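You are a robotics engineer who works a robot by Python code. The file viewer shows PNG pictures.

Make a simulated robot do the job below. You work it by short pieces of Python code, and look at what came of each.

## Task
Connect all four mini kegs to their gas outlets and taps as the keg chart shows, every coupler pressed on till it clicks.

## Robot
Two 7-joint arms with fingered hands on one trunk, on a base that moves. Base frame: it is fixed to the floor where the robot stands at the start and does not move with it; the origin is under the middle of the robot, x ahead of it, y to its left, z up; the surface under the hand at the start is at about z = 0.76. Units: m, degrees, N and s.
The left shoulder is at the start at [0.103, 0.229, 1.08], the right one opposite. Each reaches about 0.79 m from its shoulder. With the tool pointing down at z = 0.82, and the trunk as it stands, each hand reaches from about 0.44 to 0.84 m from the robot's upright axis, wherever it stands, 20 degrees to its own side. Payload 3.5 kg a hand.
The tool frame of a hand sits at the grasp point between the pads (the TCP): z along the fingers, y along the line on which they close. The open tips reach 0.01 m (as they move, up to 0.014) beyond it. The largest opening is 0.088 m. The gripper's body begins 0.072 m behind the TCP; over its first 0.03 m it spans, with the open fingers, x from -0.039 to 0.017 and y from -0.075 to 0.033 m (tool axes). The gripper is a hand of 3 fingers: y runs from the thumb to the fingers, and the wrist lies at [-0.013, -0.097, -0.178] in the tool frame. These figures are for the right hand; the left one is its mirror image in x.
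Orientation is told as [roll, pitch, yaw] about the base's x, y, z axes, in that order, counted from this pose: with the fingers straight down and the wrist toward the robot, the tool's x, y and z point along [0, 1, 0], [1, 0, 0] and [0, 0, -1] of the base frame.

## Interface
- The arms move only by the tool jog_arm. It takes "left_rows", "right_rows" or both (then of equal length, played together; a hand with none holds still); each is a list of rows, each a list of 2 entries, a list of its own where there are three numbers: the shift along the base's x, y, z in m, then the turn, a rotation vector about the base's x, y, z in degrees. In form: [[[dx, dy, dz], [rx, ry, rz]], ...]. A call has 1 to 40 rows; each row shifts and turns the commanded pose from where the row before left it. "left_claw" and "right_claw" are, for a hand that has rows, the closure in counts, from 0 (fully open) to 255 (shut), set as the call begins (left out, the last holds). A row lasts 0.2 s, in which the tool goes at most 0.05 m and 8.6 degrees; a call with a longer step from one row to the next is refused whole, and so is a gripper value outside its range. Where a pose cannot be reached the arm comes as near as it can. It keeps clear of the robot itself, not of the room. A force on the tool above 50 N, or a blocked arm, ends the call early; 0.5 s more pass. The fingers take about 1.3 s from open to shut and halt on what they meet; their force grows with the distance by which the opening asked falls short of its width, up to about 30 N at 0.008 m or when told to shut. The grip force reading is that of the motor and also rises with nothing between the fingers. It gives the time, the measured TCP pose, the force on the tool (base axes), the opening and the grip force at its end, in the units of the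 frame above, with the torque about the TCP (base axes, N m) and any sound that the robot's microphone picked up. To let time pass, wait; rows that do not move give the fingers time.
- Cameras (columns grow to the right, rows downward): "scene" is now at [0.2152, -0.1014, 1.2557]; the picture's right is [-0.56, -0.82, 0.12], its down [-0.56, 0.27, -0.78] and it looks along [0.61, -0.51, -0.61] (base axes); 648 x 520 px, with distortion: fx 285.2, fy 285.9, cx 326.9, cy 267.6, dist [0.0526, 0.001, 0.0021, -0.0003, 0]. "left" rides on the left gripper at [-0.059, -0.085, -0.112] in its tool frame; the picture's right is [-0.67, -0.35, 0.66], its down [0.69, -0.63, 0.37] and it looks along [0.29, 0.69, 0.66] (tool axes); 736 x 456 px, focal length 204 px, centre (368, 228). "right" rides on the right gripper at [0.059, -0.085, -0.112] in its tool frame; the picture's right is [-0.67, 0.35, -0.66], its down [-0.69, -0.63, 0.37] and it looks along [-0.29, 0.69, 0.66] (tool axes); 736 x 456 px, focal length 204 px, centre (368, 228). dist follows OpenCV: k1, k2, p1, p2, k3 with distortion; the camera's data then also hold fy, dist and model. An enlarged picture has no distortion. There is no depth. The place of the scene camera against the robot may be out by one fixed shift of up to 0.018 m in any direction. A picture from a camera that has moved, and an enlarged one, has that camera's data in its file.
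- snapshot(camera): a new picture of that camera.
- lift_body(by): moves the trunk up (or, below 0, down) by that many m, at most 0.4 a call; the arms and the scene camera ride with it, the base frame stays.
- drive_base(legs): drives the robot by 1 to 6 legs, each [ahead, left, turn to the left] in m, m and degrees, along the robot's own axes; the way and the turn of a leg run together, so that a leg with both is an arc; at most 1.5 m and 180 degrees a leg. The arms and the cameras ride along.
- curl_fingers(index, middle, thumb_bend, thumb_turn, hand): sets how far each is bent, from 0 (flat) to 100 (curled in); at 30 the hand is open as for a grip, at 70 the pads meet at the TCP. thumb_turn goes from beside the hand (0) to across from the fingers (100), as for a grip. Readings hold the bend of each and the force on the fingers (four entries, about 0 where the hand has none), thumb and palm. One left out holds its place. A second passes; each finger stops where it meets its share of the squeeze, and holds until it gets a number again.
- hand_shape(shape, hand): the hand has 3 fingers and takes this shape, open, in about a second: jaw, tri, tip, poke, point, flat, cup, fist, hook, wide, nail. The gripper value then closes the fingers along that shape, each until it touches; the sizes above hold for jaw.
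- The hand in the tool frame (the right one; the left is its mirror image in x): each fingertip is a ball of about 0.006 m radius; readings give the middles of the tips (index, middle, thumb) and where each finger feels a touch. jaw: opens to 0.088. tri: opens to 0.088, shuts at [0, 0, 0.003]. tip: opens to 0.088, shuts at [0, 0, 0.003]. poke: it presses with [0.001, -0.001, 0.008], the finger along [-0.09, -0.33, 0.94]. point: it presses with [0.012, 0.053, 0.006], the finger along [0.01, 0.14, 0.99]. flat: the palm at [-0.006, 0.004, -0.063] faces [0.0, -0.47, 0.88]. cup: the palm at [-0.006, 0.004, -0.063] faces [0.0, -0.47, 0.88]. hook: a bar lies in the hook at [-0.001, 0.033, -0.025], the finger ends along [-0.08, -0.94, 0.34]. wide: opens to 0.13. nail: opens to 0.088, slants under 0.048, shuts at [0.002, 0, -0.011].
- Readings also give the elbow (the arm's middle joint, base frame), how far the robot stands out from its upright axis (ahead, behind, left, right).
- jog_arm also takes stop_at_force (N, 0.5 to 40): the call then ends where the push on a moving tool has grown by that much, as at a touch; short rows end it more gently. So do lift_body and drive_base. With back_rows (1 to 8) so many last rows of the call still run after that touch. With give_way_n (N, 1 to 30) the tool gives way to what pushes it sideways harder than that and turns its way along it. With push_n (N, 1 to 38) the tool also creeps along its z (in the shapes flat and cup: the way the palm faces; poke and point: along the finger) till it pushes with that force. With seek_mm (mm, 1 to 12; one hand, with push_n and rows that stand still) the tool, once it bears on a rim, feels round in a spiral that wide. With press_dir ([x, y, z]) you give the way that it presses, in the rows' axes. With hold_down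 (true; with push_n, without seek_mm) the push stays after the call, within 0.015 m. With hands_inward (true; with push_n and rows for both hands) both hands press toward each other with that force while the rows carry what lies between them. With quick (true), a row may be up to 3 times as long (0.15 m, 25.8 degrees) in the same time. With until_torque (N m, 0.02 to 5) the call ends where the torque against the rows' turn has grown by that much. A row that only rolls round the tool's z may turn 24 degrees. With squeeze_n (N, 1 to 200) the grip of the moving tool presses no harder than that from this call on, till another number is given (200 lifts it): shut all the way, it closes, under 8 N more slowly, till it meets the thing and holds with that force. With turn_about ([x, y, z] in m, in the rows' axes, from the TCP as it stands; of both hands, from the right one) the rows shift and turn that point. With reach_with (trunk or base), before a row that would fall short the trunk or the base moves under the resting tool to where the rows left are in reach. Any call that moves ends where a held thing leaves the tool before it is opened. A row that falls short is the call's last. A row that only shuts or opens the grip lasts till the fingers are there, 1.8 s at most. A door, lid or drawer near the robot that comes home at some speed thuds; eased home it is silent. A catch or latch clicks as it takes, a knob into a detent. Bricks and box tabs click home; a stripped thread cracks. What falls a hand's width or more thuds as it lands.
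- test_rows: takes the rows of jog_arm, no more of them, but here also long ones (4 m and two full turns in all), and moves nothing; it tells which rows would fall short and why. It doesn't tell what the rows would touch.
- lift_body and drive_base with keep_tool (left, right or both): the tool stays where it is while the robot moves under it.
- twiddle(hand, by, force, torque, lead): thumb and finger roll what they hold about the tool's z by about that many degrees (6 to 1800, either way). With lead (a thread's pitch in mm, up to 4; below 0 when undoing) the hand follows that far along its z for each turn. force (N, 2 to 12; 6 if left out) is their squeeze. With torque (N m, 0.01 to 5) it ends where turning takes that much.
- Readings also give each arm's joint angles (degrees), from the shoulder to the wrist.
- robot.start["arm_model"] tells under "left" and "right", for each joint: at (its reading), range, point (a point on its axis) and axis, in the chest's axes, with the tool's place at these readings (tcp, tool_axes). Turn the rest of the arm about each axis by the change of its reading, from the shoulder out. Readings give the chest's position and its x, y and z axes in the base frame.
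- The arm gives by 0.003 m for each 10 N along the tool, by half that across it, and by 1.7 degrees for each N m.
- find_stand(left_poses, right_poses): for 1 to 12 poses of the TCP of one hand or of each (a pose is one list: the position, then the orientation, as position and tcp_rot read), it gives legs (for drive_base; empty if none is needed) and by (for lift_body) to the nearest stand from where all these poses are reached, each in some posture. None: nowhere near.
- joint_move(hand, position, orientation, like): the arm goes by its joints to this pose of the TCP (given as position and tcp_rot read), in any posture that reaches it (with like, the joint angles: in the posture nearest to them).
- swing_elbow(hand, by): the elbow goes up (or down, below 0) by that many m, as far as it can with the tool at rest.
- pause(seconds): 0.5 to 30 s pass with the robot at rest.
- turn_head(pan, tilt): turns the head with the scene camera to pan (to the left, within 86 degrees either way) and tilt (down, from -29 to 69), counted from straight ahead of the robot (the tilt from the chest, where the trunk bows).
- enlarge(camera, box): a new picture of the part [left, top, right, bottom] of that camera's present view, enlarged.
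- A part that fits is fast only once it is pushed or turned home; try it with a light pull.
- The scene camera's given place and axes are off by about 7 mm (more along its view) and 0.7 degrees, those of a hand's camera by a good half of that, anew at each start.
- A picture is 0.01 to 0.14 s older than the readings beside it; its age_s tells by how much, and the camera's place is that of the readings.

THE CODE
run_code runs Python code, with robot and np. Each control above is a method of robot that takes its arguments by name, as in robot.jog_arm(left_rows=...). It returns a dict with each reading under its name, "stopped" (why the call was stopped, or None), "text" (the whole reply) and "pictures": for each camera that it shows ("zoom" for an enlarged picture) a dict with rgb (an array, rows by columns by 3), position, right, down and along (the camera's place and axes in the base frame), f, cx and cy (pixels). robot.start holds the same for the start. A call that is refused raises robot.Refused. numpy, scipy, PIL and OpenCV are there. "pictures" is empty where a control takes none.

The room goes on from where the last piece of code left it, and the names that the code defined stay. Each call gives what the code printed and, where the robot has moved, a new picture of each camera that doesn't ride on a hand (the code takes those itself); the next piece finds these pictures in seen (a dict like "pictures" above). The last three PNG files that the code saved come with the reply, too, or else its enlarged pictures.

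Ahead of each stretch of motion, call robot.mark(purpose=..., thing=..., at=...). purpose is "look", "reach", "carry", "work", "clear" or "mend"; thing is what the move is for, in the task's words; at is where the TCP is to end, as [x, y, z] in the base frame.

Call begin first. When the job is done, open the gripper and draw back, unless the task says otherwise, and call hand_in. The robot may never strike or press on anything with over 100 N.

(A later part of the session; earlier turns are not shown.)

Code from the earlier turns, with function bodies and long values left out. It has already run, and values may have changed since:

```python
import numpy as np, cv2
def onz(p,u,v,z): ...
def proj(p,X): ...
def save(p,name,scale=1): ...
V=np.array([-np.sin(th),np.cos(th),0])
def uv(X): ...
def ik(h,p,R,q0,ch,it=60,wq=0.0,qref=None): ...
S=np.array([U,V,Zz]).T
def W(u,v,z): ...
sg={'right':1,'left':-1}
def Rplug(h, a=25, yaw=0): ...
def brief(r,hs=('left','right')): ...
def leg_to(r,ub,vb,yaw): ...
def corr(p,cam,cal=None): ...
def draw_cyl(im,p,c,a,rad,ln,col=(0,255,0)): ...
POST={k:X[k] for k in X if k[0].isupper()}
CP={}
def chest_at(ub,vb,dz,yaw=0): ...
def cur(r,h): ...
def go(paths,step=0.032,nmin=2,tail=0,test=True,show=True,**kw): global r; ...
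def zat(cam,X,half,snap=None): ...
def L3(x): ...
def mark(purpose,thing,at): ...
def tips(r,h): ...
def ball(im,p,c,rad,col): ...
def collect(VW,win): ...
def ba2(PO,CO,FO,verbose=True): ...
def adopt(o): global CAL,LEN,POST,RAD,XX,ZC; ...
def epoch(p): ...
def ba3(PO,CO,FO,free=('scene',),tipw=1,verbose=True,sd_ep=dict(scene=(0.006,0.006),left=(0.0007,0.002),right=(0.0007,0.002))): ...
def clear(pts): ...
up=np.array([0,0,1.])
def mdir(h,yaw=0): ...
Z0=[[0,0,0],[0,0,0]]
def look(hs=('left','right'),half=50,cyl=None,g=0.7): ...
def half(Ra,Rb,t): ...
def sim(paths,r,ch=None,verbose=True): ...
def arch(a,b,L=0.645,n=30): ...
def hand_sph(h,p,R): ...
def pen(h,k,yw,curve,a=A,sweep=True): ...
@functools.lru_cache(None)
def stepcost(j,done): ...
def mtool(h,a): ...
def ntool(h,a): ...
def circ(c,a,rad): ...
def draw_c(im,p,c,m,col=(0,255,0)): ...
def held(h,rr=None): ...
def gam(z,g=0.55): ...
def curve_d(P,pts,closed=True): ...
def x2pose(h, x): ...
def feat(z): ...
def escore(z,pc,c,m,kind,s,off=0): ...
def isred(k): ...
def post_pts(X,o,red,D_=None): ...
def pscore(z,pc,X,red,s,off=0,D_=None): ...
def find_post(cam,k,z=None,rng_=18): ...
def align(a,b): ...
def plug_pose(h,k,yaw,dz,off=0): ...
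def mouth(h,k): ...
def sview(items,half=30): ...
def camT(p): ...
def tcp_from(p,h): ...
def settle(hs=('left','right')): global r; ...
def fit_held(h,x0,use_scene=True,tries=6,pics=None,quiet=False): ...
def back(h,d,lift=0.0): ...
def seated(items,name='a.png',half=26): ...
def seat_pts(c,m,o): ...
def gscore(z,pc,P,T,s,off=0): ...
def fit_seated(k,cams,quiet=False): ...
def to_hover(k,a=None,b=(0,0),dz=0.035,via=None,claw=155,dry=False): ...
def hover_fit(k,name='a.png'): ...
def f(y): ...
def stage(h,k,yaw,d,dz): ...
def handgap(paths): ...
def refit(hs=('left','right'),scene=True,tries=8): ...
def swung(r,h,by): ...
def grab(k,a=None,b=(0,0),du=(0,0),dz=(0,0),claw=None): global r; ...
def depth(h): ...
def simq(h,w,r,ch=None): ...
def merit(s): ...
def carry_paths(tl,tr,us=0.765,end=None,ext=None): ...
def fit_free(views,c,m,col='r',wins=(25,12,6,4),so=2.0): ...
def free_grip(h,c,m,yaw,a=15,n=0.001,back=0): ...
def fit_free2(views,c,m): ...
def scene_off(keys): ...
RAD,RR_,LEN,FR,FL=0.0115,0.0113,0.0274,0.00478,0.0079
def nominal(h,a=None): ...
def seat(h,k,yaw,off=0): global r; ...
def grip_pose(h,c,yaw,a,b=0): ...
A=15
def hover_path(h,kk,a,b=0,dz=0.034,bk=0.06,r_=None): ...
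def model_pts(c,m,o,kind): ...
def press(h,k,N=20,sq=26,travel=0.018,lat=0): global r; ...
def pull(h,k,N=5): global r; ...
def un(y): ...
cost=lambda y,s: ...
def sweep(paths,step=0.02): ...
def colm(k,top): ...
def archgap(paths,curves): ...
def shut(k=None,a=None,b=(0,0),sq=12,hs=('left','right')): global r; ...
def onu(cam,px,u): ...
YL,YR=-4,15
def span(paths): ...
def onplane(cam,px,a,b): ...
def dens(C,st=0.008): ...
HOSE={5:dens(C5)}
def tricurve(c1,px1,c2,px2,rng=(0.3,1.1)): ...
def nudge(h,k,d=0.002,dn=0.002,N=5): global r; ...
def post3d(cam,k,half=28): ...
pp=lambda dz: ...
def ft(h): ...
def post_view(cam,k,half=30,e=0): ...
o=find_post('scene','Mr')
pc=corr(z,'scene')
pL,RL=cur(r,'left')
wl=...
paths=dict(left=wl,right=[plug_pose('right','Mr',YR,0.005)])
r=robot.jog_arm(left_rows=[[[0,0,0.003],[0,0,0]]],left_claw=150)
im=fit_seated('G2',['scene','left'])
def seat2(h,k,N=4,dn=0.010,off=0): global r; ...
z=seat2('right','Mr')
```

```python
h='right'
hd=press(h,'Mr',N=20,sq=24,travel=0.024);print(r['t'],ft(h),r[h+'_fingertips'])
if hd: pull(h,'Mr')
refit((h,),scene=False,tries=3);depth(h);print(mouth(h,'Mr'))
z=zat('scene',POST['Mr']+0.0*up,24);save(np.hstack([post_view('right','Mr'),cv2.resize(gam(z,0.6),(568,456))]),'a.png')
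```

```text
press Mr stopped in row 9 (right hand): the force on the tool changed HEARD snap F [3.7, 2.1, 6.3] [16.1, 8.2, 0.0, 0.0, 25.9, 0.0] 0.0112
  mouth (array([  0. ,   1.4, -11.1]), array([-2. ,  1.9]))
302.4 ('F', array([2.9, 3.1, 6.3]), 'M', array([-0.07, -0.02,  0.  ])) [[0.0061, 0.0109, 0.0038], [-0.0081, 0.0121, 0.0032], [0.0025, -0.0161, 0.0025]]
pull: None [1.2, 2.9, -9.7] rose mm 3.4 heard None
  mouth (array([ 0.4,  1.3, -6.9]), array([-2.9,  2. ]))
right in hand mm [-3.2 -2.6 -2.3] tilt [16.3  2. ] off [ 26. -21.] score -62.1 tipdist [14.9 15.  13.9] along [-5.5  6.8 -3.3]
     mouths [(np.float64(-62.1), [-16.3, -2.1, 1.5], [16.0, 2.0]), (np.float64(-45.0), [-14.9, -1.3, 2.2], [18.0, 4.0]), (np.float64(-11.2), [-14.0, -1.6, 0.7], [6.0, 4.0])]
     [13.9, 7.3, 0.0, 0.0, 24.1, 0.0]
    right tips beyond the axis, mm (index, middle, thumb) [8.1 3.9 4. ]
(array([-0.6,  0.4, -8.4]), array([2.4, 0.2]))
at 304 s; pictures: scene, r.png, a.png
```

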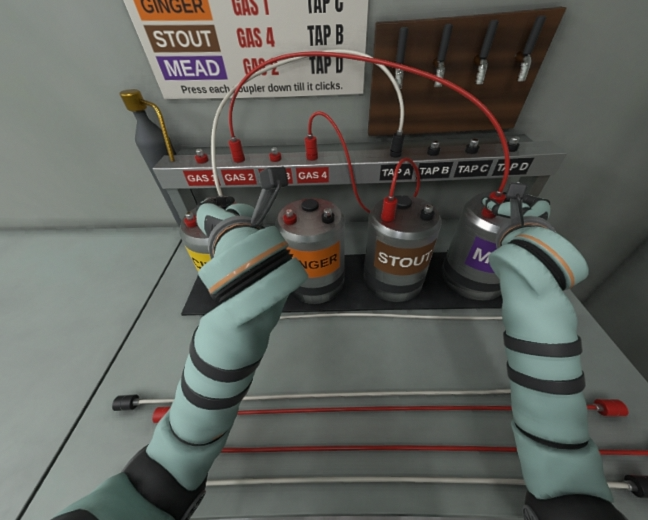

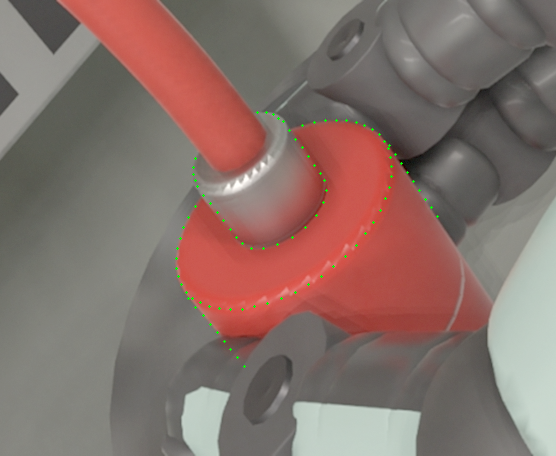

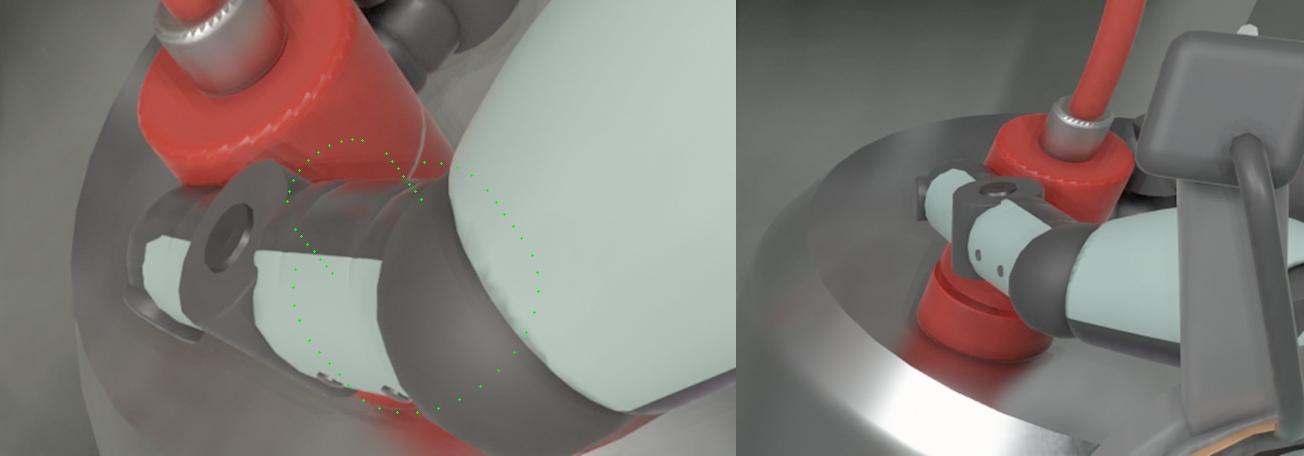

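```python
mark('clear','red coupler on the MEAD gas post',cur(r,'right')[0]-0.004*up)
r=robot.jog_arm(right_rows=[[[0,0,-0.0055],[0,0,0]]]*2);print(r.get('heard'),ft('right'))
r=robot.jog_arm(right_rows=[[[0,0,0.002],[0,0,0]]],right_claw=150,squeeze_n=12);settle();print(r['t'],r.get('heard'),ft('right'))
P3={c:robot.snapshot(camera=c)['pictures'][c] for c in('left','right','scene')}
save(np.vstack([P3['left']['rgb'],P3['right']['rgb']]),'a.png')
save(cv2.resize(P3['scene']['rgb'][:330,100:600],(1500,990),interpolation=cv2.INTER_CUBIC),'b.png')
```

```text
None ('F', array([ 1.6, -1.8,  6.7]), 'M', array([-0.08, -0.05,  0.02]))
305.9 None ('F', array([ 0.2, -1.1,  0.6]), 'M', array([ 0.02, -0.03, -0.01]))
at 306 s; pictures: scene, a.png, b.png
```

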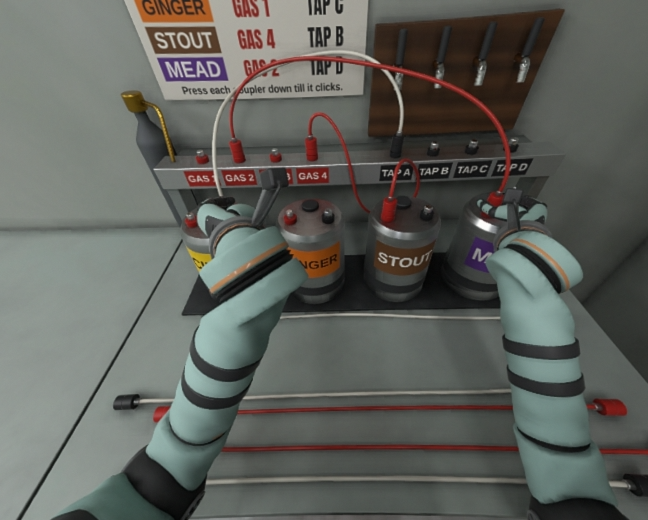

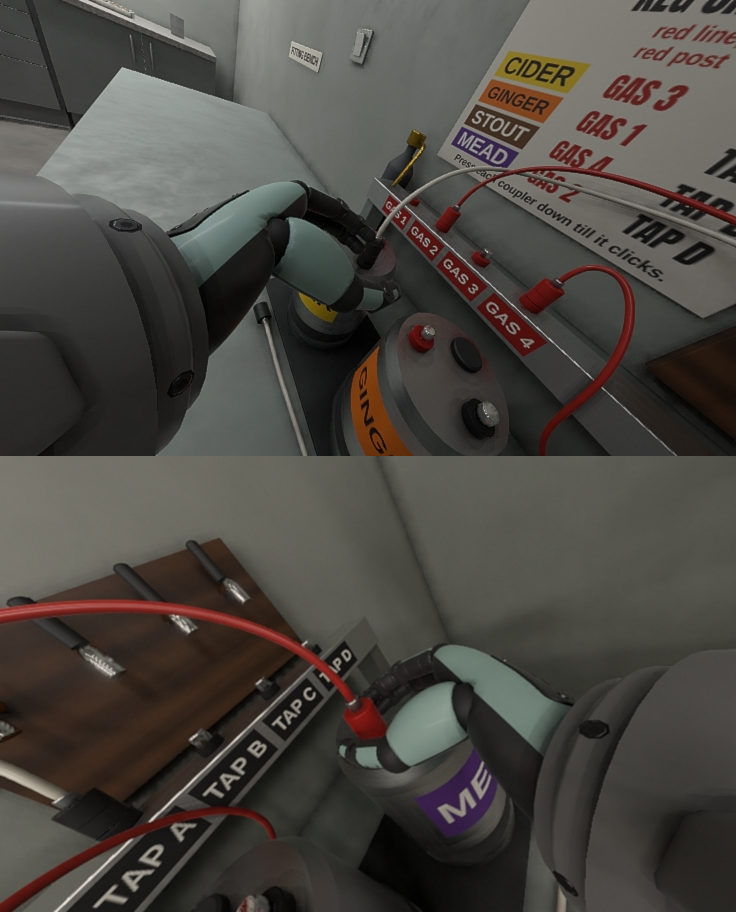

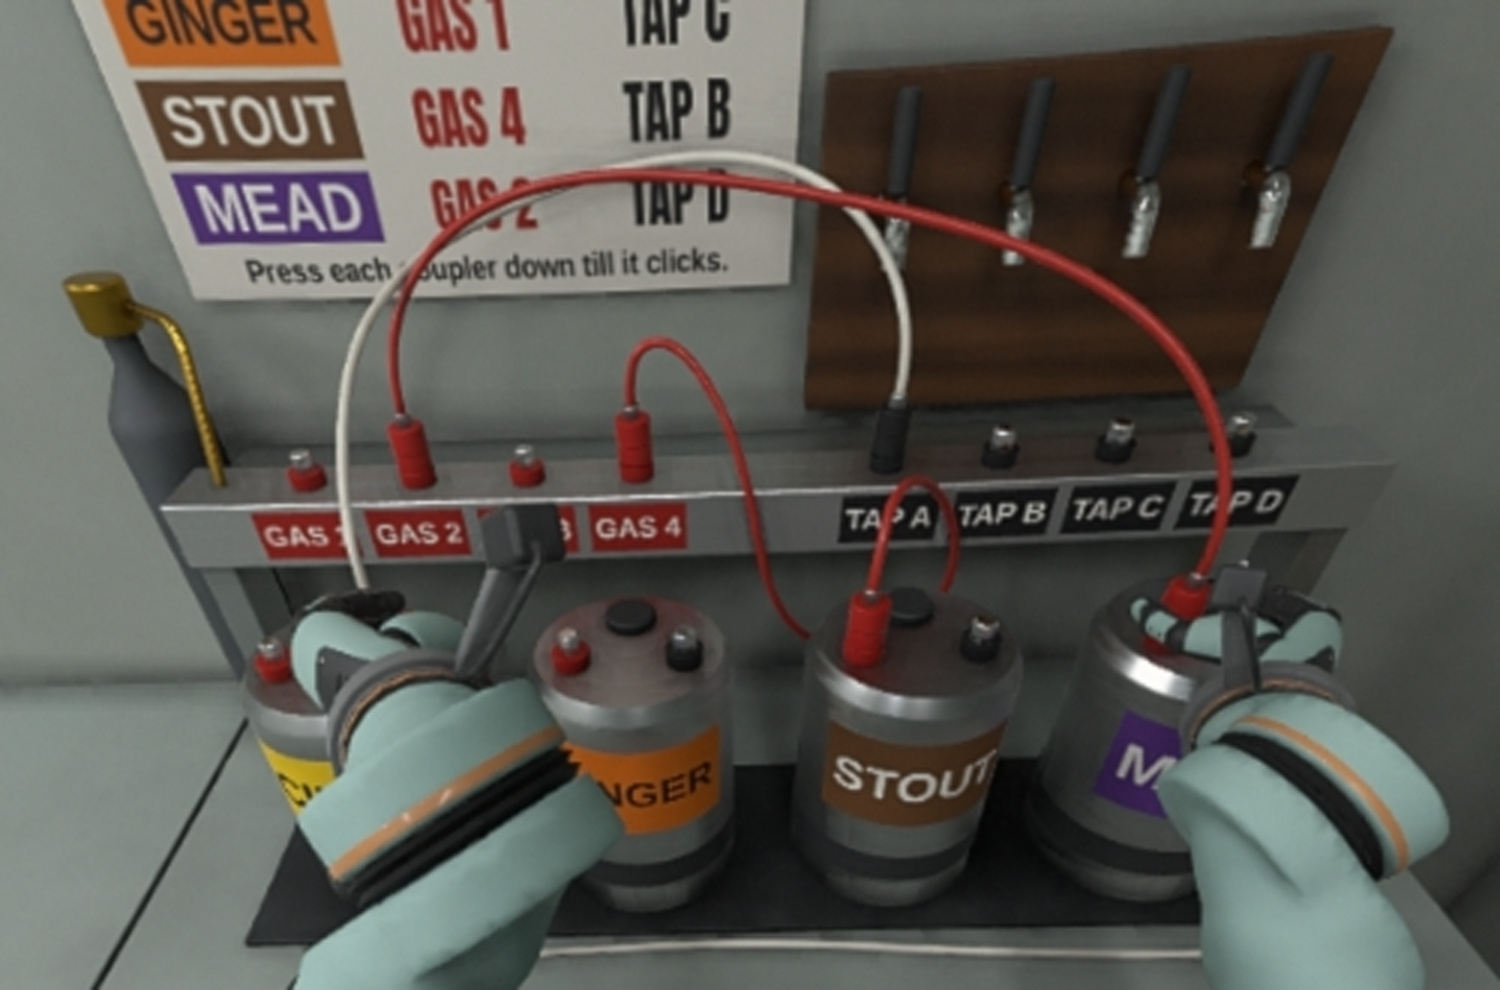

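```python
sc=corr(P3['scene'],'scene');lc=corr(P3['left'],'left');rc=corr(P3['right'],'right')
cv=lambda L:[(x/3+100,y/3) for x,y in L]
red=cv([(393,360),(403,300),(440,240),(500,200),(570,180),(640,176),(720,182),(820,198),(920,220),(1020,245),(1110,290),(1180,360),(1218,440),(1224,510)])
print('red L');Ca=tricurve(sc,red[:7],lc,[(455,208),(470,190),(490,177),(520,169),(560,168),(600,173),(650,186),(700,204),(735,218)],(0.4,0.85))
print('red R');Cb_=tricurve(sc,red[8:],rc,[(x,y-456) for x,y in [(352,700),(335,680),(310,655),(270,633),(220,619),(150,610),(80,608),(0,614)]],(0.4,0.8))
wh=cv([(348,500),(343,420),(355,345),(385,290),(450,235),(550,185),(650,162),(720,157),(790,170)])
print('white');Cw=tricurve(sc,wh,lc,[(380,233),(392,212),(415,190),(445,175),(475,169),(520,172),(570,185),(620,201),(680,223),(735,247)],(0.45,0.95))
```

```text
red L
(231.0, 120.0) [ 0.954 -0.028  1.094] 0.1
(234.33333333333334, 100.0) [ 0.967 -0.039  1.121] 0.0
(246.66666666666666, 80.0) [ 0.992 -0.061  1.145] 0.2
(266.66666666666663, 66.66666666666667) [ 0.993 -0.1    1.163] 0.4
(290.0, 60.0) [ 0.99  -0.141  1.171] 0.5
(313.33333333333337, 58.666666666666664) [ 0.985 -0.18   1.173] 0.1
(340.0, 60.666666666666664) [ 1.034 -0.226  1.16 ] 28.9
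red R
(406.6666666666667, 73.33333333333333) [ 1.048 -0.353  1.134] 87.8
(440.0, 81.66666666666667) [ 0.962 -0.391  1.138] 41.9
(470.0, 96.66666666666667) [ 0.902 -0.422  1.131] 0.9
(493.3333333333333, 120.0) [ 0.88  -0.459  1.103] 0.4
(506.0, 146.66666666666666) [ 1.021 -0.58   0.999] 0.1
(508.0, 170.0) [ 0.834 -0.486  1.044] 0.2
white
(216.0, 166.66666666666666) [ 0.836 -0.023  1.064] 0.3
(214.33333333333331, 140.0) [ 0.875 -0.018  1.09 ] 0.3
(218.33333333333331, 115.0) [ 0.932 -0.016  1.109] 0.4
(228.33333333333334, 96.66666666666667) [ 0.983 -0.025  1.123] 0.2
(250.0, 78.33333333333333) [ 1.024 -0.06   1.14 ] 0.1
(283.33333333333337, 61.666666666666664) [ 1.078 -0.118  1.154] 0.3
(316.66666666666663, 54.0) [ 1.091 -0.183  1.162] 0.3
(340.0, 52.333333333333336) [ 1.087 -0.228  1.164] 0.3
(363.3333333333333, 56.666666666666664) [ 1.181 -0.282  1.14 ] 31.6
at 306 s; pictures: none, as the robot has not moved
```

```python
HOSE[4]=dens(np.array([POST['G2']+0.025*up,W(0.974,-0.021,1.09),W(0.975,-0.037,1.12),W(0.985,-0.061,1.146),W(0.99,-0.1,1.163),W(0.985,-0.18,1.173),W(0.965,-0.3,1.165),W(0.925,-0.39,1.145),W(0.90,-0.422,1.131),W(0.875,-0.459,1.10),W(0.843,-0.486,1.044),POST['Mr']+0.025*up]))
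HOSE[5]=dens(np.array([POST['Cb']+0.025*up,W(0.84,-0.02,1.04),W(0.852,-0.019,1.068),*Cw[1:8],W(1.06,-0.29,1.15),W(1.01,-0.33,1.115),POST['TA']+0.03*up]))
for hh in sg: nominal(hh,14)
Q0=dict(left=np.array([60,8,-1,90,-10,-83,130.]),right=np.array([50,12,5,100,5,-79,124.]))
def feas(h,k,yaw,ch):
    p,R=plug_pose(h,k,yaw,-0.012);q,e,er,pts=ik(h,p,R,Q0[h].copy(),ch)
    for i in range(3): q,e,er,pts=ik(h,p,R,q,ch)
    return e,q,clear(pts),np.linalg.norm(pts[5]-pts[1])
print({h:[j['range'] for j in robot.start['arm_model'][h]['joints']] if 'joints' in robot.start['arm_model'][h] else list(robot.start['arm_model'][h].keys()) for h in sg})
for h,k,yaws,sts in (('left','G1',(20,35,50),((0.164,-0.183,0),(0.175,-0.12,0),(0.175,-0.05,0))),('right','Gr',(30,45,60),((0.164,-0.183,0),(0.175,-0.12,0),(0.175,-0.05,0))),('right','G3',(25,35),((0.175,-0.05,0),(0.175,0.02,0),(0.175,0.08,0))),('left','Cr',(35,50),((0.175,-0.05,0),(0.175,0.08,0))),('left','Gb',(15,30),((0.164,-0.183,0),(0.175,-0.25,0))),('right','TC',(45,60),((0.164,-0.183,0),(0.175,-0.25,0))),('left','Sb',(25,35),((0.164,-0.183,0),(0.175,-0.28,0),(0.15,-0.28,-15))),('left','Mb',(25,35),((0.15,-0.28,-15),(0.15,-0.30,-25)))):
    for st in sts:
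        ch=chest_at(st[0],st[1],0.03,st[2])
        for yw in yaws:
            e,q,cl,L=feas(h,k,yw,ch);print(h,k,st,yw,'err',round(e,3),q.round(),cl[0],cl[1],round(L,3))
```

```text
{'right': ['at', 'range', 'point', 'axis', 'slides', 'tcp', 'tool_axes'], 'left': ['at', 'range', 'point', 'axis', 'slides', 'tcp', 'tool_axes']}
left G1 (0.164, -0.183, 0) 20 err 0.0 [ 67.  19.   2.  69.  -3. -60. 130.] 0.183 0.786 0.516
left G1 (0.164, -0.183, 0) 35 err 0.0 [ 65.  27.   0.  69.  21. -50. 110.] 0.189 0.786 0.517
left G1 (0.164, -0.183, 0) 50 err 0.0 [ 67.  36.  -6.  61.  55. -40.  84.] 0.216 0.786 0.536
left G1 (0.175, -0.12, 0) 20 err 0.0 [ 68.  12.  -0.  72.  -8. -66. 135.] 0.176 0.849 0.51
left G1 (0.175, -0.12, 0) 35 err 0.0 [ 65.  20.  -1.  74.  13. -56. 117.] 0.175 0.849 0.504
left G1 (0.175, -0.12, 0) 50 err 0.0 [ 66.  29.  -5.  69.  41. -46.  96.] 0.195 0.849 0.517
left G1 (0.175, -0.05, 0) 20 err 0.0 [ 72.   6.  -3.  66. -15. -69. 142.] 0.187 0.867 0.523
left G1 (0.175, -0.05, 0) 35 err 0.0 [ 69.  13.  -4.  71.   4. -58. 125.] 0.18 0.914 0.511
left G1 (0.175, -0.05, 0) 50 err 0.0 [ 69.  21.  -7.  69.  29. -48. 104.] 0.191 0.919 0.517
right Gr (0.164, -0.183, 0) 30 err 0.0 [ 60. -15. -19.  78. -29. -79. 149.] 0.124 0.312 0.492
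right Gr (0.164, -0.183, 0) 45 err 0.0 [ 57.  -7. -20.  86. -11. -68. 133.] 0.11 0.312 0.467
right Gr (0.164, -0.183, 0) 60 err 0.0 [ 57.   1. -19.  89.  10. -59. 117.] 0.11 0.312 0.461
right Gr (0.175, -0.12, 0) 30 err 0.0 [ 52. -10. -18.  93. -22. -79. 140.] 0.094 0.374 0.447
right Gr (0.175, -0.12, 0) 45 err 0.0 [ 51.  -2. -17.  98.  -3. -71. 126.] 0.086 0.374 0.427
right Gr (0.175, -0.12, 0) 60 err 0.0 [ 51.   7. -15.  99.  19. -63. 112.] 0.091 0.374 0.426
right Gr (0.175, -0.05, 0) 30 err 0.0 [ 48.  -3. -14. 102. -14. -78. 133.] 0.076 0.444 0.413
right Gr (0.175, -0.05, 0) 45 err 0.0 [ 47.   5. -11. 106.   7. -71. 120.] 0.074 0.444 0.401
right Gr (0.175, -0.05, 0) 60 err 0.0 [ 48.  15. -10. 104.  30. -63. 106.] 0.084 0.417 0.408
right G3 (0.175, -0.05, 0) 25 err 0.0 [ 81.  -2.  -8.  53. -22. -67. 148.] 0.213 0.447 0.55
right G3 (0.175, -0.05, 0) 35 err 0.0 [ 77.   3.  -9.  60. -10. -60. 135.] 0.2 0.446 0.538
right G3 (0.175, 0.02, 0) 25 err 0.0 [ 74.   4.  -5.  65. -14. -66. 139.] 0.185 0.516 0.526
right G3 (0.175, 0.02, 0) 35 err 0.0 [ 72.   9.  -6.  69.  -1. -60. 127.] 0.179 0.516 0.518
right G3 (0.175, 0.08, 0) 25 err 0.0 [ 70.  10.  -2.  71.  -8. -65. 132.] 0.172 0.576 0.512
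right G3 (0.175, 0.08, 0) 35 err 0.0 [ 68.  15.  -3.  73.   7. -59. 120.] 0.17 0.571 0.507
left Cr (0.175, -0.05, 0) 35 err 0.0 [ 43.   5.  -7. 109.   2. -74. 125.] 0.073 0.86 0.387
left Cr (0.175, -0.05, 0) 50 err 0.0 [ 42.  15.  -5. 109.  24. -65. 112.] 0.081 0.912 0.389
left Cr (0.175, 0.08, 0) 35 err 0.0 [ 51.  -6. -18.  96. -15. -76. 137.] 0.094 0.86 0.435
left Cr (0.175, 0.08, 0) 50 err 0.0 [ 50.   2. -16. 100.   4. -67. 123.] 0.091 0.912 0.422
left Gb (0.164, -0.183, 0) 15 err 0.0 [ 57. -15. -15.  83. -34. -89. 156.] 0.12 0.563 0.478
left Gb (0.164, -0.183, 0) 30 err 0.0 [ 53.  -7. -17.  93. -19. -78. 141.] 0.101 0.608 0.446
left Gb (0.175, -0.25, 0) 15 err 0.0 [ 50.  -9. -14.  96. -28. -87. 147.] 0.093 0.563 0.435
left Gb (0.175, -0.25, 0) 30 err 0.0 [ 47.  -2. -13. 104. -12. -78. 134.] 0.081 0.608 0.408
right TC (0.164, -0.183, 0) 45 err 0.0 [ 67.  34.  -1.  63.  45. -45.  89.] 0.2 0.236 0.532
right TC (0.164, -0.183, 0) 60 err 0.0 [ 73.  39.  -5.  47.  84. -45.  53.] 0.238 0.23 0.562
right TC (0.175, -0.25, 0) 45 err 0.0 [ 66.  27.  -2.  71.  33. -51. 100.] 0.18 0.201 0.512
right TC (0.175, -0.25, 0) 60 err 0.0 [ 70.  35.  -6.  60.  68. -45.  71.] 0.21 0.184 0.537
left Sb (0.164, -0.183, 0) 25 err 0.026 [ 73. -20. -20.  61. -28. -82. 160.] 0.18 0.47 0.536
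left Sb (0.164, -0.183, 0) 35 err 0.0 [ 74. -21. -20.  57. -30. -75. 161.] 0.183 0.463 0.544
left Sb (0.175, -0.28, 0) 25 err 0.0 [ 61. -18. -19.  77. -32. -85. 156.] 0.133 0.433 0.495
left Sb (0.175, -0.28, 0) 35 err 0.0 [ 58. -13. -21.  84. -22. -77. 146.] 0.119 0.463 0.474
left Sb (0.15, -0.28, -15) 25 err 0.0 [ 54.  -7.  -9.  90. -30. -87. 150.] 0.105 0.433 0.455
left Sb (0.15, -0.28, -15) 35 err 0.0 [ 51.  -2. -10.  96. -19. -80. 141.] 0.094 0.463 0.435
left Mb (0.15, -0.28, -15) 25 err 0.022 [ 78. -16.  -9.  51. -34. -85. 168.] 0.201 0.324 0.554
left Mb (0.15, -0.28, -15) 35 err 0.0 [ 78. -15. -12.  49. -34. -79. 168.] 0.199 0.323 0.557
left Mb (0.15, -0.3, -25) 25 err 0.0 [ 69. -11.  -4.  63. -40. -91. 168.] 0.164 0.3 0.53
left Mb (0.15, -0.3, -25) 35 err 0.0 [ 63.  -7.  -8.  74. -32. -83. 157.] 0.14 0.323 0.504
at 306 s; pictures: none, as the robot has not moved
```

```python
print(robot.start['arm_model']['left']['range'],robot.start['arm_model']['right']['range'])
QP=dict(left=np.array([19,18,-8,126,36,-118,52.]),right=np.array([10,34,17,119,53,-100,28.]))
for key in('r1','w1'):
  for ub,dz in((0.164,0.03),(0.164,0.09),(0.164,0.14),(0.12,0.03),(0.12,0.08),(0.08,0.03),(0.08,0.08),(0.04,0.03)):
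    ch=chest_at(ub,-0.183,dz);o=[]
    for hh in('left','right'):
        p,R=grip_pose(hh,*CP[key+hh[0].upper()],A);q=QP[hh].copy()
        for pp in(p+0.1*up,p+0.1*up,p+0.05*up,p): q,e,er,pts=ik(hh,pp,R,q,ch)
        o.append((round(float(e),3),q.round().astype(int).tolist(),[float(x) for x in clear(pts)]))
    print(key,ub,dz,o)
```

```text
[[-66.0, 170.0], [-23.0, 147.0], [-147.0, 147.0], [2.0, 144.0], [-164.0, 164.0], [-164.0, 164.0], [-172.0, 172.0]] [[-66.0, 170.0], [-23.0, 147.0], [-147.0, 147.0], [2.0, 144.0], [-164.0, 164.0], [-164.0, 164.0], [-172.0, 172.0]]
r1 0.164 0.03 [(0.08, [6, -19, -5, 126, -4, -99, 18], [0.099, 0.694]), (0.0, [-4, 23, 35, 132, 62, -103, 14], [0.16, 0.121])]
r1 0.164 0.09 [(0.0, [-11, -8, -9, 133, 6, -91, 19], [0.178, 0.744]), (0.0, [-10, 25, 24, 121, 49, -84, 9], [0.181, 0.121])]
r1 0.164 0.14 [(0.0, [-3, 25, -28, 122, 14, -91, 59], [0.187, 0.749]), (0.0, [-11, 25, 17, 111, 41, -71, 6], [0.188, 0.121])]
r1 0.12 0.03 [(0.0, [6, -8, -5, 139, 16, -113, 27], [0.152, 0.747]), (0.0, [3, 28, 30, 126, 59, -103, 18], [0.163, 0.12])]
r1 0.12 0.08 [(0.0, [6, 23, -22, 129, 26, -108, 59], [0.172, 0.749]), (0.0, [-2, 28, 22, 117, 49, -87, 13], [0.179, 0.12])]
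r1 0.08 0.03 [(0.0, [17, 20, -15, 132, 37, -124, 62], [0.149, 0.749]), (0.0, [8, 31, 26, 119, 57, -101, 20], [0.165, 0.12])]
r1 0.08 0.08 [(0.0, [12, 21, -19, 122, 27, -107, 57], [0.173, 0.749]), (0.0, [5, 31, 18, 110, 48, -86, 15], [0.18, 0.12])]
r1 0.04 0.03 [(0.0, [23, 19, -13, 124, 37, -121, 58], [0.153, 0.749]), (0.0, [15, 34, 21, 112, 55, -99, 21], [0.168, 0.119])]
w1 0.164 0.03 [(0.114, [2, 14, 0, 126, 30, -102, 34], [0.09, 0.79]), (0.024, [-61, 110, 26, 137, 23, -56, 105], [0.18, 0.02])]
w1 0.164 0.09 [(0.0, [-17, 10, -4, 138, 20, -89, 28], [0.194, 0.788]), (0.038, [-56, 126, 7, 134, 9, -54, 129], [0.231, 0.047])]
w1 0.164 0.14 [(0.0, [-19, 12, -7, 126, 14, -77, 27], [0.195, 0.787]), (0.0, [-19, 21, 8, 123, 30, -73, 17], [0.194, 0.186])]
w1 0.12 0.03 [(0.082, [9, 16, 0, 126, 35, -110, 39], [0.113, 0.789]), (0.0, [-48, 119, 17, 136, 28, -59, 112], [0.194, 0.035])]
w1 0.12 0.08 [(0.0, [-5, 30, -12, 135, 29, -98, 51], [0.194, 0.788]), (0.0, [-9, 24, 14, 130, 41, -91, 24], [0.192, 0.177])]
w1 0.08 0.03 [(0.0, [6, 30, -6, 139, 43, -115, 57], [0.183, 0.79]), (0.0, [4, 24, 20, 133, 51, -109, 29], [0.18, 0.177])]
w1 0.08 0.08 [(0.0, [1, 24, -9, 128, 30, -99, 46], [0.193, 0.788]), (0.0, [-2, 27, 11, 124, 41, -92, 27], [0.192, 0.169])]
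w1 0.04 0.03 [(0.0, [13, 24, -3, 132, 41, -115, 50], [0.181, 0.789]), (0.0, [10, 28, 16, 126, 50, -107, 32], [0.182, 0.166])]
at 306 s; pictures: none, as the robot has not moved
```

```python
leg=leg_to(r,0.08,-0.183,0);print(leg)
mark('reach','red gas line for the GINGER keg',grip_pose('left',*CP['r1L'],A)[0])
r=robot.drive_base(legs=[leg]);brief(r);settle();print(uv(np.r_[r['robot x, y, heading'][:2],0]))
pl=hover_path('left','r1L',A,bk=0);pr=hover_path('right','r1R',A,bk=0)
paths=dict(left=pl,right=pr)
for h in paths: print(h,[uv(p).round(3).tolist() for p,R in paths[h]])
sim(paths,r);handgap(paths)
save(fit_seated('Mr',['scene','right']),'a.png')
```

```text
[-0.08349671907327716, 0.00027122756252242423, 0.0]
t 307.9 stopped None base [0.025, -0.1983, -17.3] chest [0.052, -0.2404, 1.0948]
  left uvz [ 0.6777 -0.0799  1.0384] rot [-70.0, -0.4, 60.7] F [-0.2, 0.3, -0.5] open 0.0381 gf 0.1 elb [0.363 0.021 0.859] q [49.9, 2.3, -17.5, 117.5, -2.1, -120.0, 152.2]
  right uvz [ 0.7563 -0.4881  0.981 ] rot [76.5, 1.4, -92.3] F [0.4, 0.2, 0.2] open 0.037 gf 0.1 elb [ 0.339 -0.45   0.836] q [41.3, 10.0, 4.8, 107.1, -5.3, -74.9, 128.7]
[ 0.0828 -0.1819  0.    ]
left (0.6, 0.95, 0.08) {'err': np.float64(0.0), 'table': np.float64(0.117), 'rack': np.float64(0.625), 'q': array([  17.845,   31.11 ,  -21.017,  132.446,   42.698, -121.668,   72.05 ]), 'q6': np.float64(-160.33), 'q7': np.float64(149.458)}
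right (0.6, 0.95, 0.08) {'err': np.float64(0.0), 'table': np.float64(0.103), 'rack': np.float64(0.081), 'q': array([  3.   ,  40.147,  19.583, 120.564,  57.132, -95.058,  27.624]), 'q6': np.float64(-116.209), 'q7': np.float64(125.71)}
left [[0.577, -0.042, 0.973], [0.522, 0.015, 0.853], [0.517, 0.028, 0.807]]
right [[0.581, -0.552, 0.93], [0.526, -0.648, 0.853], [0.521, -0.669, 0.807]]
left 25 maxerr 0.0002 min table 0.117 min rack 0.624 qend [  20.   27.  -16.  136.   50. -133.   73.] q6 min -160.0
right 25 maxerr 0.0002 min table 0.103 min rack 0.08 qend [   5.   44.   21.  123.   64. -102.   33.] q6 min -116.0
every row is in reach
left fingertips at the last pose, as now bent (base frame): [[0.522, -0.137, 0.805], [0.527, -0.124, 0.807], [0.477, -0.118, 0.807]]
right fingertips at the last pose, as now bent (base frame): [[0.321, -0.798, 0.804], [0.317, -0.81, 0.808], [0.272, -0.788, 0.805]]
hand gap 0.225 keg gap 0.032
Mr mouth mm [  0.    0.  -10.2] top leans (u,v) deg [-1.  -3.8] offs [array([ 0., -4.]), array([-1., -5.])]
at 308 s; pictures: scene, a.png
```

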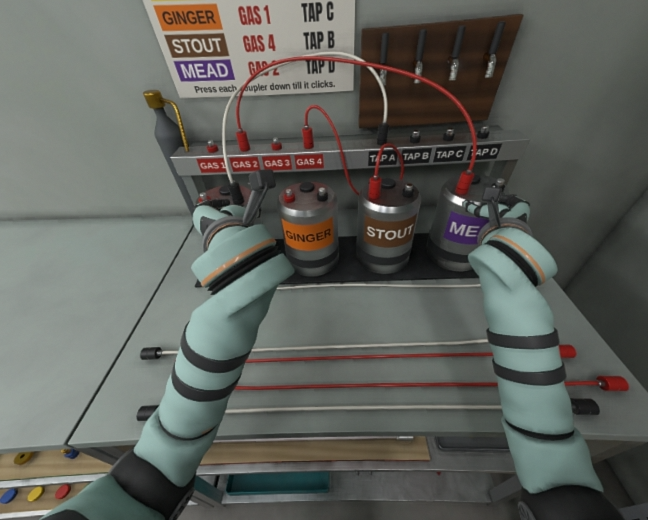

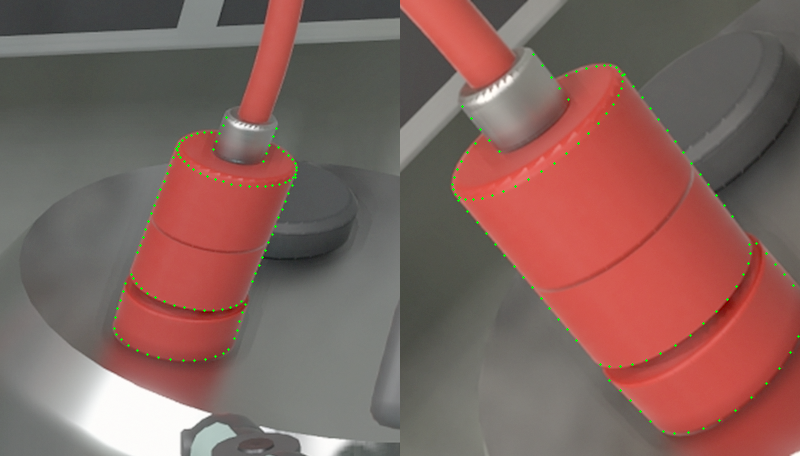

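```python
def search_hover(h,kk,b=0,r_=None,n=60,seed=0,w0=(),dz=0.034):
    r_=r_ or r;p,R=w0[-1] if w0 else cur(r_,h);g=grip_pose(h,*CP[kk],A,b);G=uv(g[0]);P=uv(p);rg=np.random.default_rng(seed);res=[]
    for i in range(n):
        a=rg.uniform([0.15,0.05,0.0,0.05,0.0,0.07],[0.7,0.7,0.6,0.8,1.0,0.14]);f2=a[3]+(1-a[3])*(0.4+0.6*a[4])
        w=list(w0)+[(W(P[0]+(G[0]-P[0])*a[0],P[1]+(G[1]-P[1])*a[1],P[2]+(G[2]+a[5]-P[2])*a[2]),half(R,g[1],a[3])),(W(G[0]+0.005,P[1]*0.1+G[1]*0.9,G[2]+a[5]),half(R,g[1],f2)),(g[0]+dz*up,g[1])]
        s_=simq(h,w+[g],r_);res.append((merit(s_),i,w,s_,a))
    res.sort(key=lambda x:-x[0]);b_=res[0];print(h,kk,b,b_[4].round(2),{k:np.round(v,3) for k,v in b_[3].items()});return b_[2]
for b in(-10,0,10): search_hover('right','r1R',b,n=25)
for by in(-0.02,0.02):
    r2=swung(r,'right',by);print(by,np.round(r2['right_joint angles']));search_hover('right','r1R',0,r_=r2,n=15)
```

```text
right r1R -10 [0.53 0.3  0.08 0.59 0.53 0.09] {'err': np.float64(0.0), 'table': np.float64(0.102), 'rack': np.float64(0.092), 'q': array([ -3.059,  36.686,  21.258, 123.269,  48.469, -78.507,  21.672]), 'q6': np.float64(-113.301), 'q7': np.float64(126.12)}
right r1R 0 [0.53 0.3  0.08 0.59 0.53 0.09] {'err': np.float64(0.0), 'table': np.float64(0.102), 'rack': np.float64(0.103), 'q': array([   5.928,   32.686,   23.656,  120.713,   56.17 , -100.045,   22.241]), 'q6': np.float64(-126.073), 'q7': np.float64(125.948)}
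right r1R 10 [0.53 0.3  0.08 0.59 0.53 0.09] {'err': np.float64(0.0), 'table': np.float64(0.103), 'rack': np.float64(0.113), 'q': array([  14.759,   29.127,   25.237,  116.482,   61.717, -120.359,   25.311]), 'q6': np.float64(-141.364), 'q7': np.float64(125.894)}
-0.02 [ 42.   4.  10. 107.  -8. -71. 121.]
right r1R 0 [0.53 0.3  0.08 0.59 0.53 0.09] {'err': np.float64(0.0), 'table': np.float64(0.102), 'rack': np.float64(0.118), 'q': array([   9.473,   25.079,   28.242,  120.936,   54.63 , -104.863,   16.333]), 'q6': np.float64(-134.714), 'q7': np.float64(118.346)}
0.02 [ 42.  26.  -8. 107.   3. -83. 148.]
right r1R 0 [0.37 0.18 0.05 0.49 0.3  0.12] {'err': np.float64(0.0), 'table': np.float64(0.119), 'rack': np.float64(0.03), 'q': array([ -2.688,  59.907,   9.729, 120.137,  57.294, -80.548,  40.872]), 'q6': np.float64(-102.563), 'q7': np.float64(145.931)}
at 308 s; pictures: none, as the robot has not moved
```

```python
r=robot.swing_elbow(hand='right',by=-0.022);brief(r,('right',));settle()
pr=search_hover('right','r1R',0,n=25);pl=search_hover('left','r1L',0,n=25)
paths=dict(left=pl,right=pr);sim(paths,r);handgap(paths)
s_=simq('right',pr,r)
if s_['rack']>0.11:
    go(paths,left_claw=155,right_claw=155,tail=1);settle();hover_fit('r1')
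```

```text
t 308.6 stopped None base [0.0252, -0.1985, -17.4] chest [0.0507, -0.2424, 1.094]
  right uvz [ 0.7543 -0.4901  0.9844] rot [76.7, 1.4, -92.3] F [-0.9, 1.6, 0.3] open 0.037 gf 0.0 elb [ 0.335 -0.45   0.835] q [41.2, 9.9, 5.1, 107.9, -4.9, -75.5, 128.5]
right r1R 0 [0.53 0.3  0.08 0.59 0.53 0.09] {'err': np.float64(0.0), 'table': np.float64(0.102), 'rack': np.float64(0.106), 'q': array([   6.679,   31.363,   24.132,  121.014,   55.892, -101.335,   21.757]), 'q6': np.float64(-128.28), 'q7': np.float64(125.823)}
left r1L 0 [0.2  0.59 0.47 0.23 0.88 0.07] {'err': np.float64(0.0), 'table': np.float64(0.117), 'rack': np.float64(0.629), 'q': array([  22.14 ,   41.201,  -27.504,  132.727,   47.997, -120.239,   82.401]), 'q6': np.float64(-144.585), 'q7': np.float64(149.745)}
left 24 maxerr 0.0002 min table 0.117 min rack 0.627 qend [  24.   40.  -23.  136.   57. -131.   86.] q6 min -144.0
right 24 maxerr 0.0001 min table 0.102 min rack 0.106 qend [   9.   35.   26.  124.   63. -109.   28.] q6 min -128.0
every row is in reach
left fingertips at the last pose, as now bent (base frame): [[0.526, -0.136, 0.801], [0.531, -0.123, 0.804], [0.48, -0.117, 0.804]]
right fingertips at the last pose, as now bent (base frame): [[0.324, -0.797, 0.801], [0.319, -0.81, 0.804], [0.275, -0.788, 0.802]]
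hand gap 0.227 keg gap 0.033
at 309 s; pictures: scene
```

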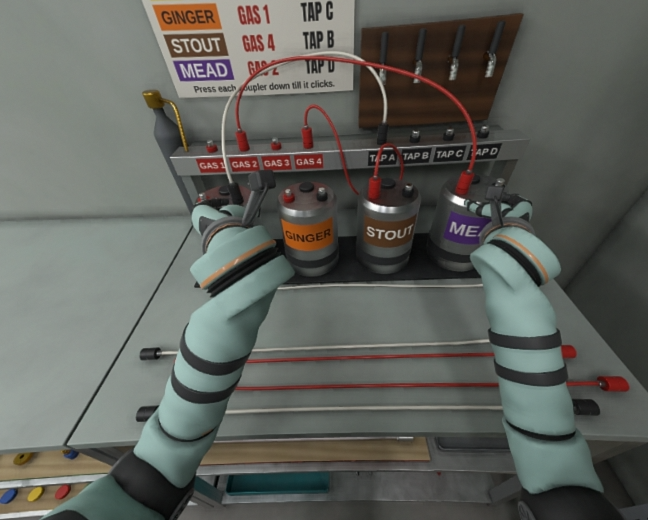

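```python
pr1=[pr[0],(pr[1][0]+W(0.005,0.028,0.005),pr[1][1])];pl1=pl[:2]
go(dict(left=pl1,right=pr1),left_claw=155,right_claw=155,tail=0);settle()
rest=dict(left=pl[2:],right=pr[2:]);sim(rest,r)
for by in(-0.02,-0.04): r2=swung(r,'right',by);print(by,np.round(r2['right_joint angles']),simq('right',pr[2:],r2)['rack'])
```

```text
t 314.0 stopped None base [0.0252, -0.1984, -17.4] chest [0.0481, -0.2408, 1.0933]
  left uvz [0.523  0.0207 0.8441] rot [11.2, -2.7, -13.0] F [-0.3, 0.7, 0.3] open 0.0347 gf 0.0 elb [0.269 0.201 0.844] q [26.9, 33.9, -18.0, 137.5, 62.7, -140.8, 91.6]
  right uvz [ 0.5303 -0.6218  0.8671] rot [-5.3, -6.6, -24.0] F [-0.3, 0.1, -1.0] open 0.0354 gf 0.1 elb [ 0.184 -0.655  0.89 ] q [8.6, 49.5, 19.5, 130.6, 69.9, -106.8, 56.4]
   err left [ 0.5  4.1 -3.2] 0.9
   err right [-0.7  1.7 -2.8] 0.4
   out [0.498, 0.265, 0.435, 0.575] {}
left 3 maxerr 0.0002 min table 0.164 min rack 0.746 qend [  24.   38.  -22.  136.   57. -131.   85.] q6 min -141.0
right 3 maxerr 0.0 min table 0.204 min rack 0.07 qend [  3.  49.  19. 123.  64. -98.  36.] q6 min -105.0
every row is in reach
left fingertips at the last pose, as now bent (base frame): [[0.525, -0.138, 0.802], [0.53, -0.125, 0.805], [0.481, -0.119, 0.805]]
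right fingertips at the last pose, as now bent (base frame): [[0.322, -0.8, 0.803], [0.318, -0.813, 0.807], [0.275, -0.791, 0.805]]
-0.02 [  55.  -10.   65.  133.   39. -136.   -5.] 0.121
-0.04 [  14.   38.   24.  131.   70. -117.   51.] 0.103
at 314 s; pictures: scene
```

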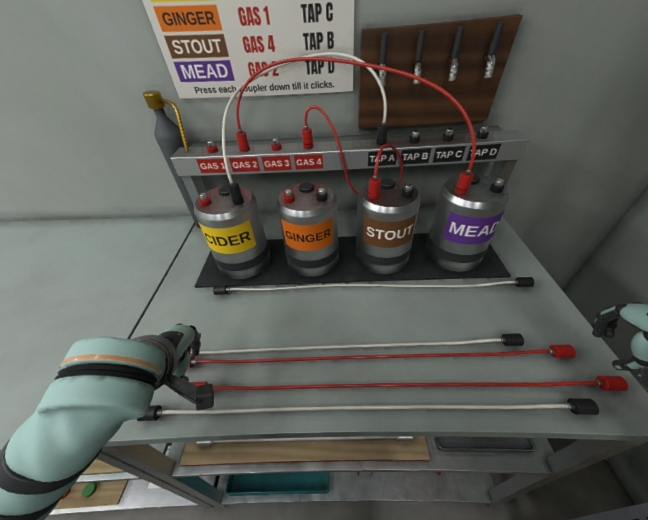

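```python
mark('look','rack beside the right elbow',cur(r,'right')[0])
rr_=robot.turn_head(pan=-80,tilt=38);s=robot.snapshot(camera='scene')['pictures']['scene']
im=s['rgb'].copy();E=np.array(r['right_elbow']);a=proj(s,np.array([E,E-0.05*V,E-0.10*V]))
for p in a: cv2.circle(im,tuple(np.round(p).astype(int)),2,(255,0,0),-1)
save(cv2.resize(im,(1296,1040),interpolation=cv2.INTER_CUBIC),'a.png');RK=s;print(uv(s['position']))
```

```text
[ 0.2006 -0.327   1.2867]
at 316 s; pictures: scene, a.png
```

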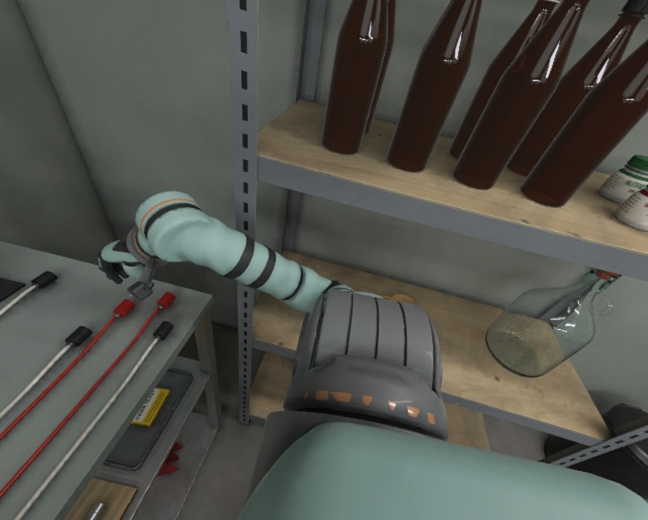

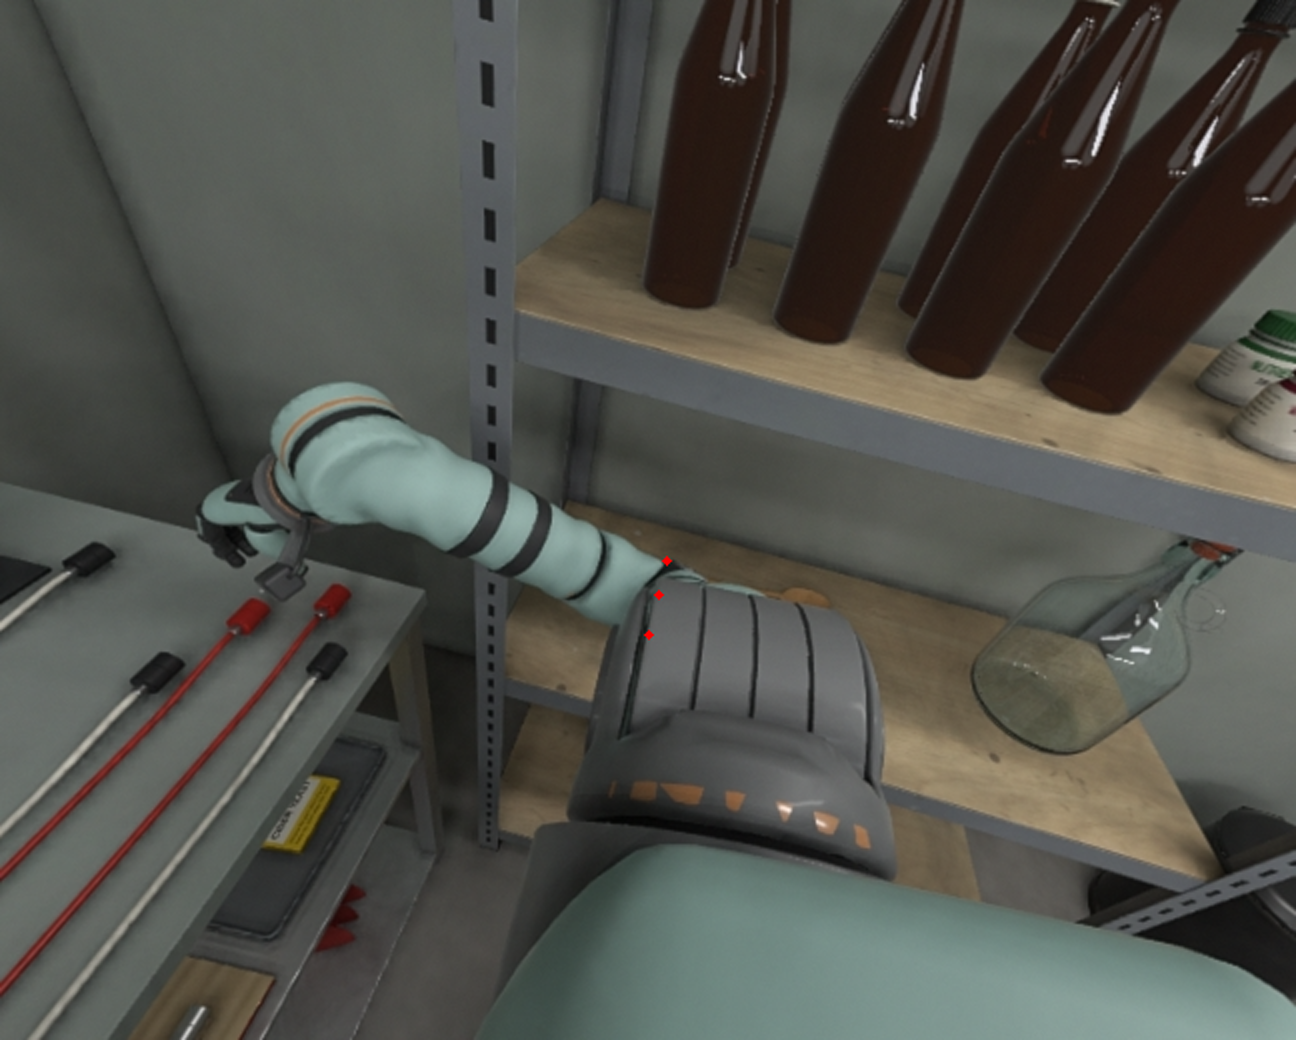

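```python
def onvv(cam,px,v):
    o=np.array(cam['position']);d=onz(cam,px[0],px[1],0.0)-o;return uv(o+d*(v-o@V)/(d@V))
print('upright foot',uv(onz(RK,245,424,0.0)))
for n,px in (('upper top',(260,156)),('upper bottom',(260,180)),('upper top2',(500,216)),('upper bottom2',(500,240)),('lower top',(255,340)),('lower top2',(500,410)),('upright',(258,100)),('upright l',(233,100))): print(n,onvv(RK,px,-0.755).round(3))
r=robot.swing_elbow(hand='right',by=-0.065);brief(r,('right',));print(r['stands out'])
rr_=robot.turn_head(pan=0,tilt=32);settle()
sim(dict(left=pl[2:],right=pr[2:]),r)
```

```text
upright foot [ 0.3504 -0.7577  0.    ]
upper top [ 0.35  -0.755  1.099]
upper bottom [ 0.348 -0.755  1.059]
upper top2 [-0.027 -0.755  1.11 ]
upper bottom2 [-0.051 -0.755  1.072]
lower top [ 0.337 -0.755  0.599]
lower top2 [-0.329 -0.755  0.611]
upright [ 0.356 -0.755  1.174]
upright l [ 0.391 -0.755  1.165]
t 316.9 stopped None base [0.0252, -0.1984, -17.4] chest [0.0496, -0.242, 1.0943]
  right uvz [ 0.5319 -0.6215  0.8675] rot [-5.1, -6.6, -24.0] F [0.3, 0.4, -0.5] open 0.0354 gf 0.0 elb [ 0.229 -0.562  0.821] q [19.4, 25.5, 29.7, 131.2, 68.4, -127.1, 43.8]
[0.499, 0.265, 0.438, 0.477]
left 4 maxerr 0.0001 min table 0.165 min rack 0.745 qend [  24.   39.  -23.  136.   57. -131.   85.] q6 min -142.0
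right 4 maxerr 0.0002 min table 0.171 min rack 0.12 qend [  13.   28.   30.  124.   61. -114.   23.] q6 min -127.0
every row is in reach
left fingertips at the last pose, as now bent (base frame): [[0.525, -0.138, 0.802], [0.53, -0.125, 0.805], [0.481, -0.119, 0.805]]
right fingertips at the last pose, as now bent (base frame): [[0.321, -0.8, 0.803], [0.318, -0.813, 0.806], [0.275, -0.791, 0.804]]
at 319 s; pictures: scene
```

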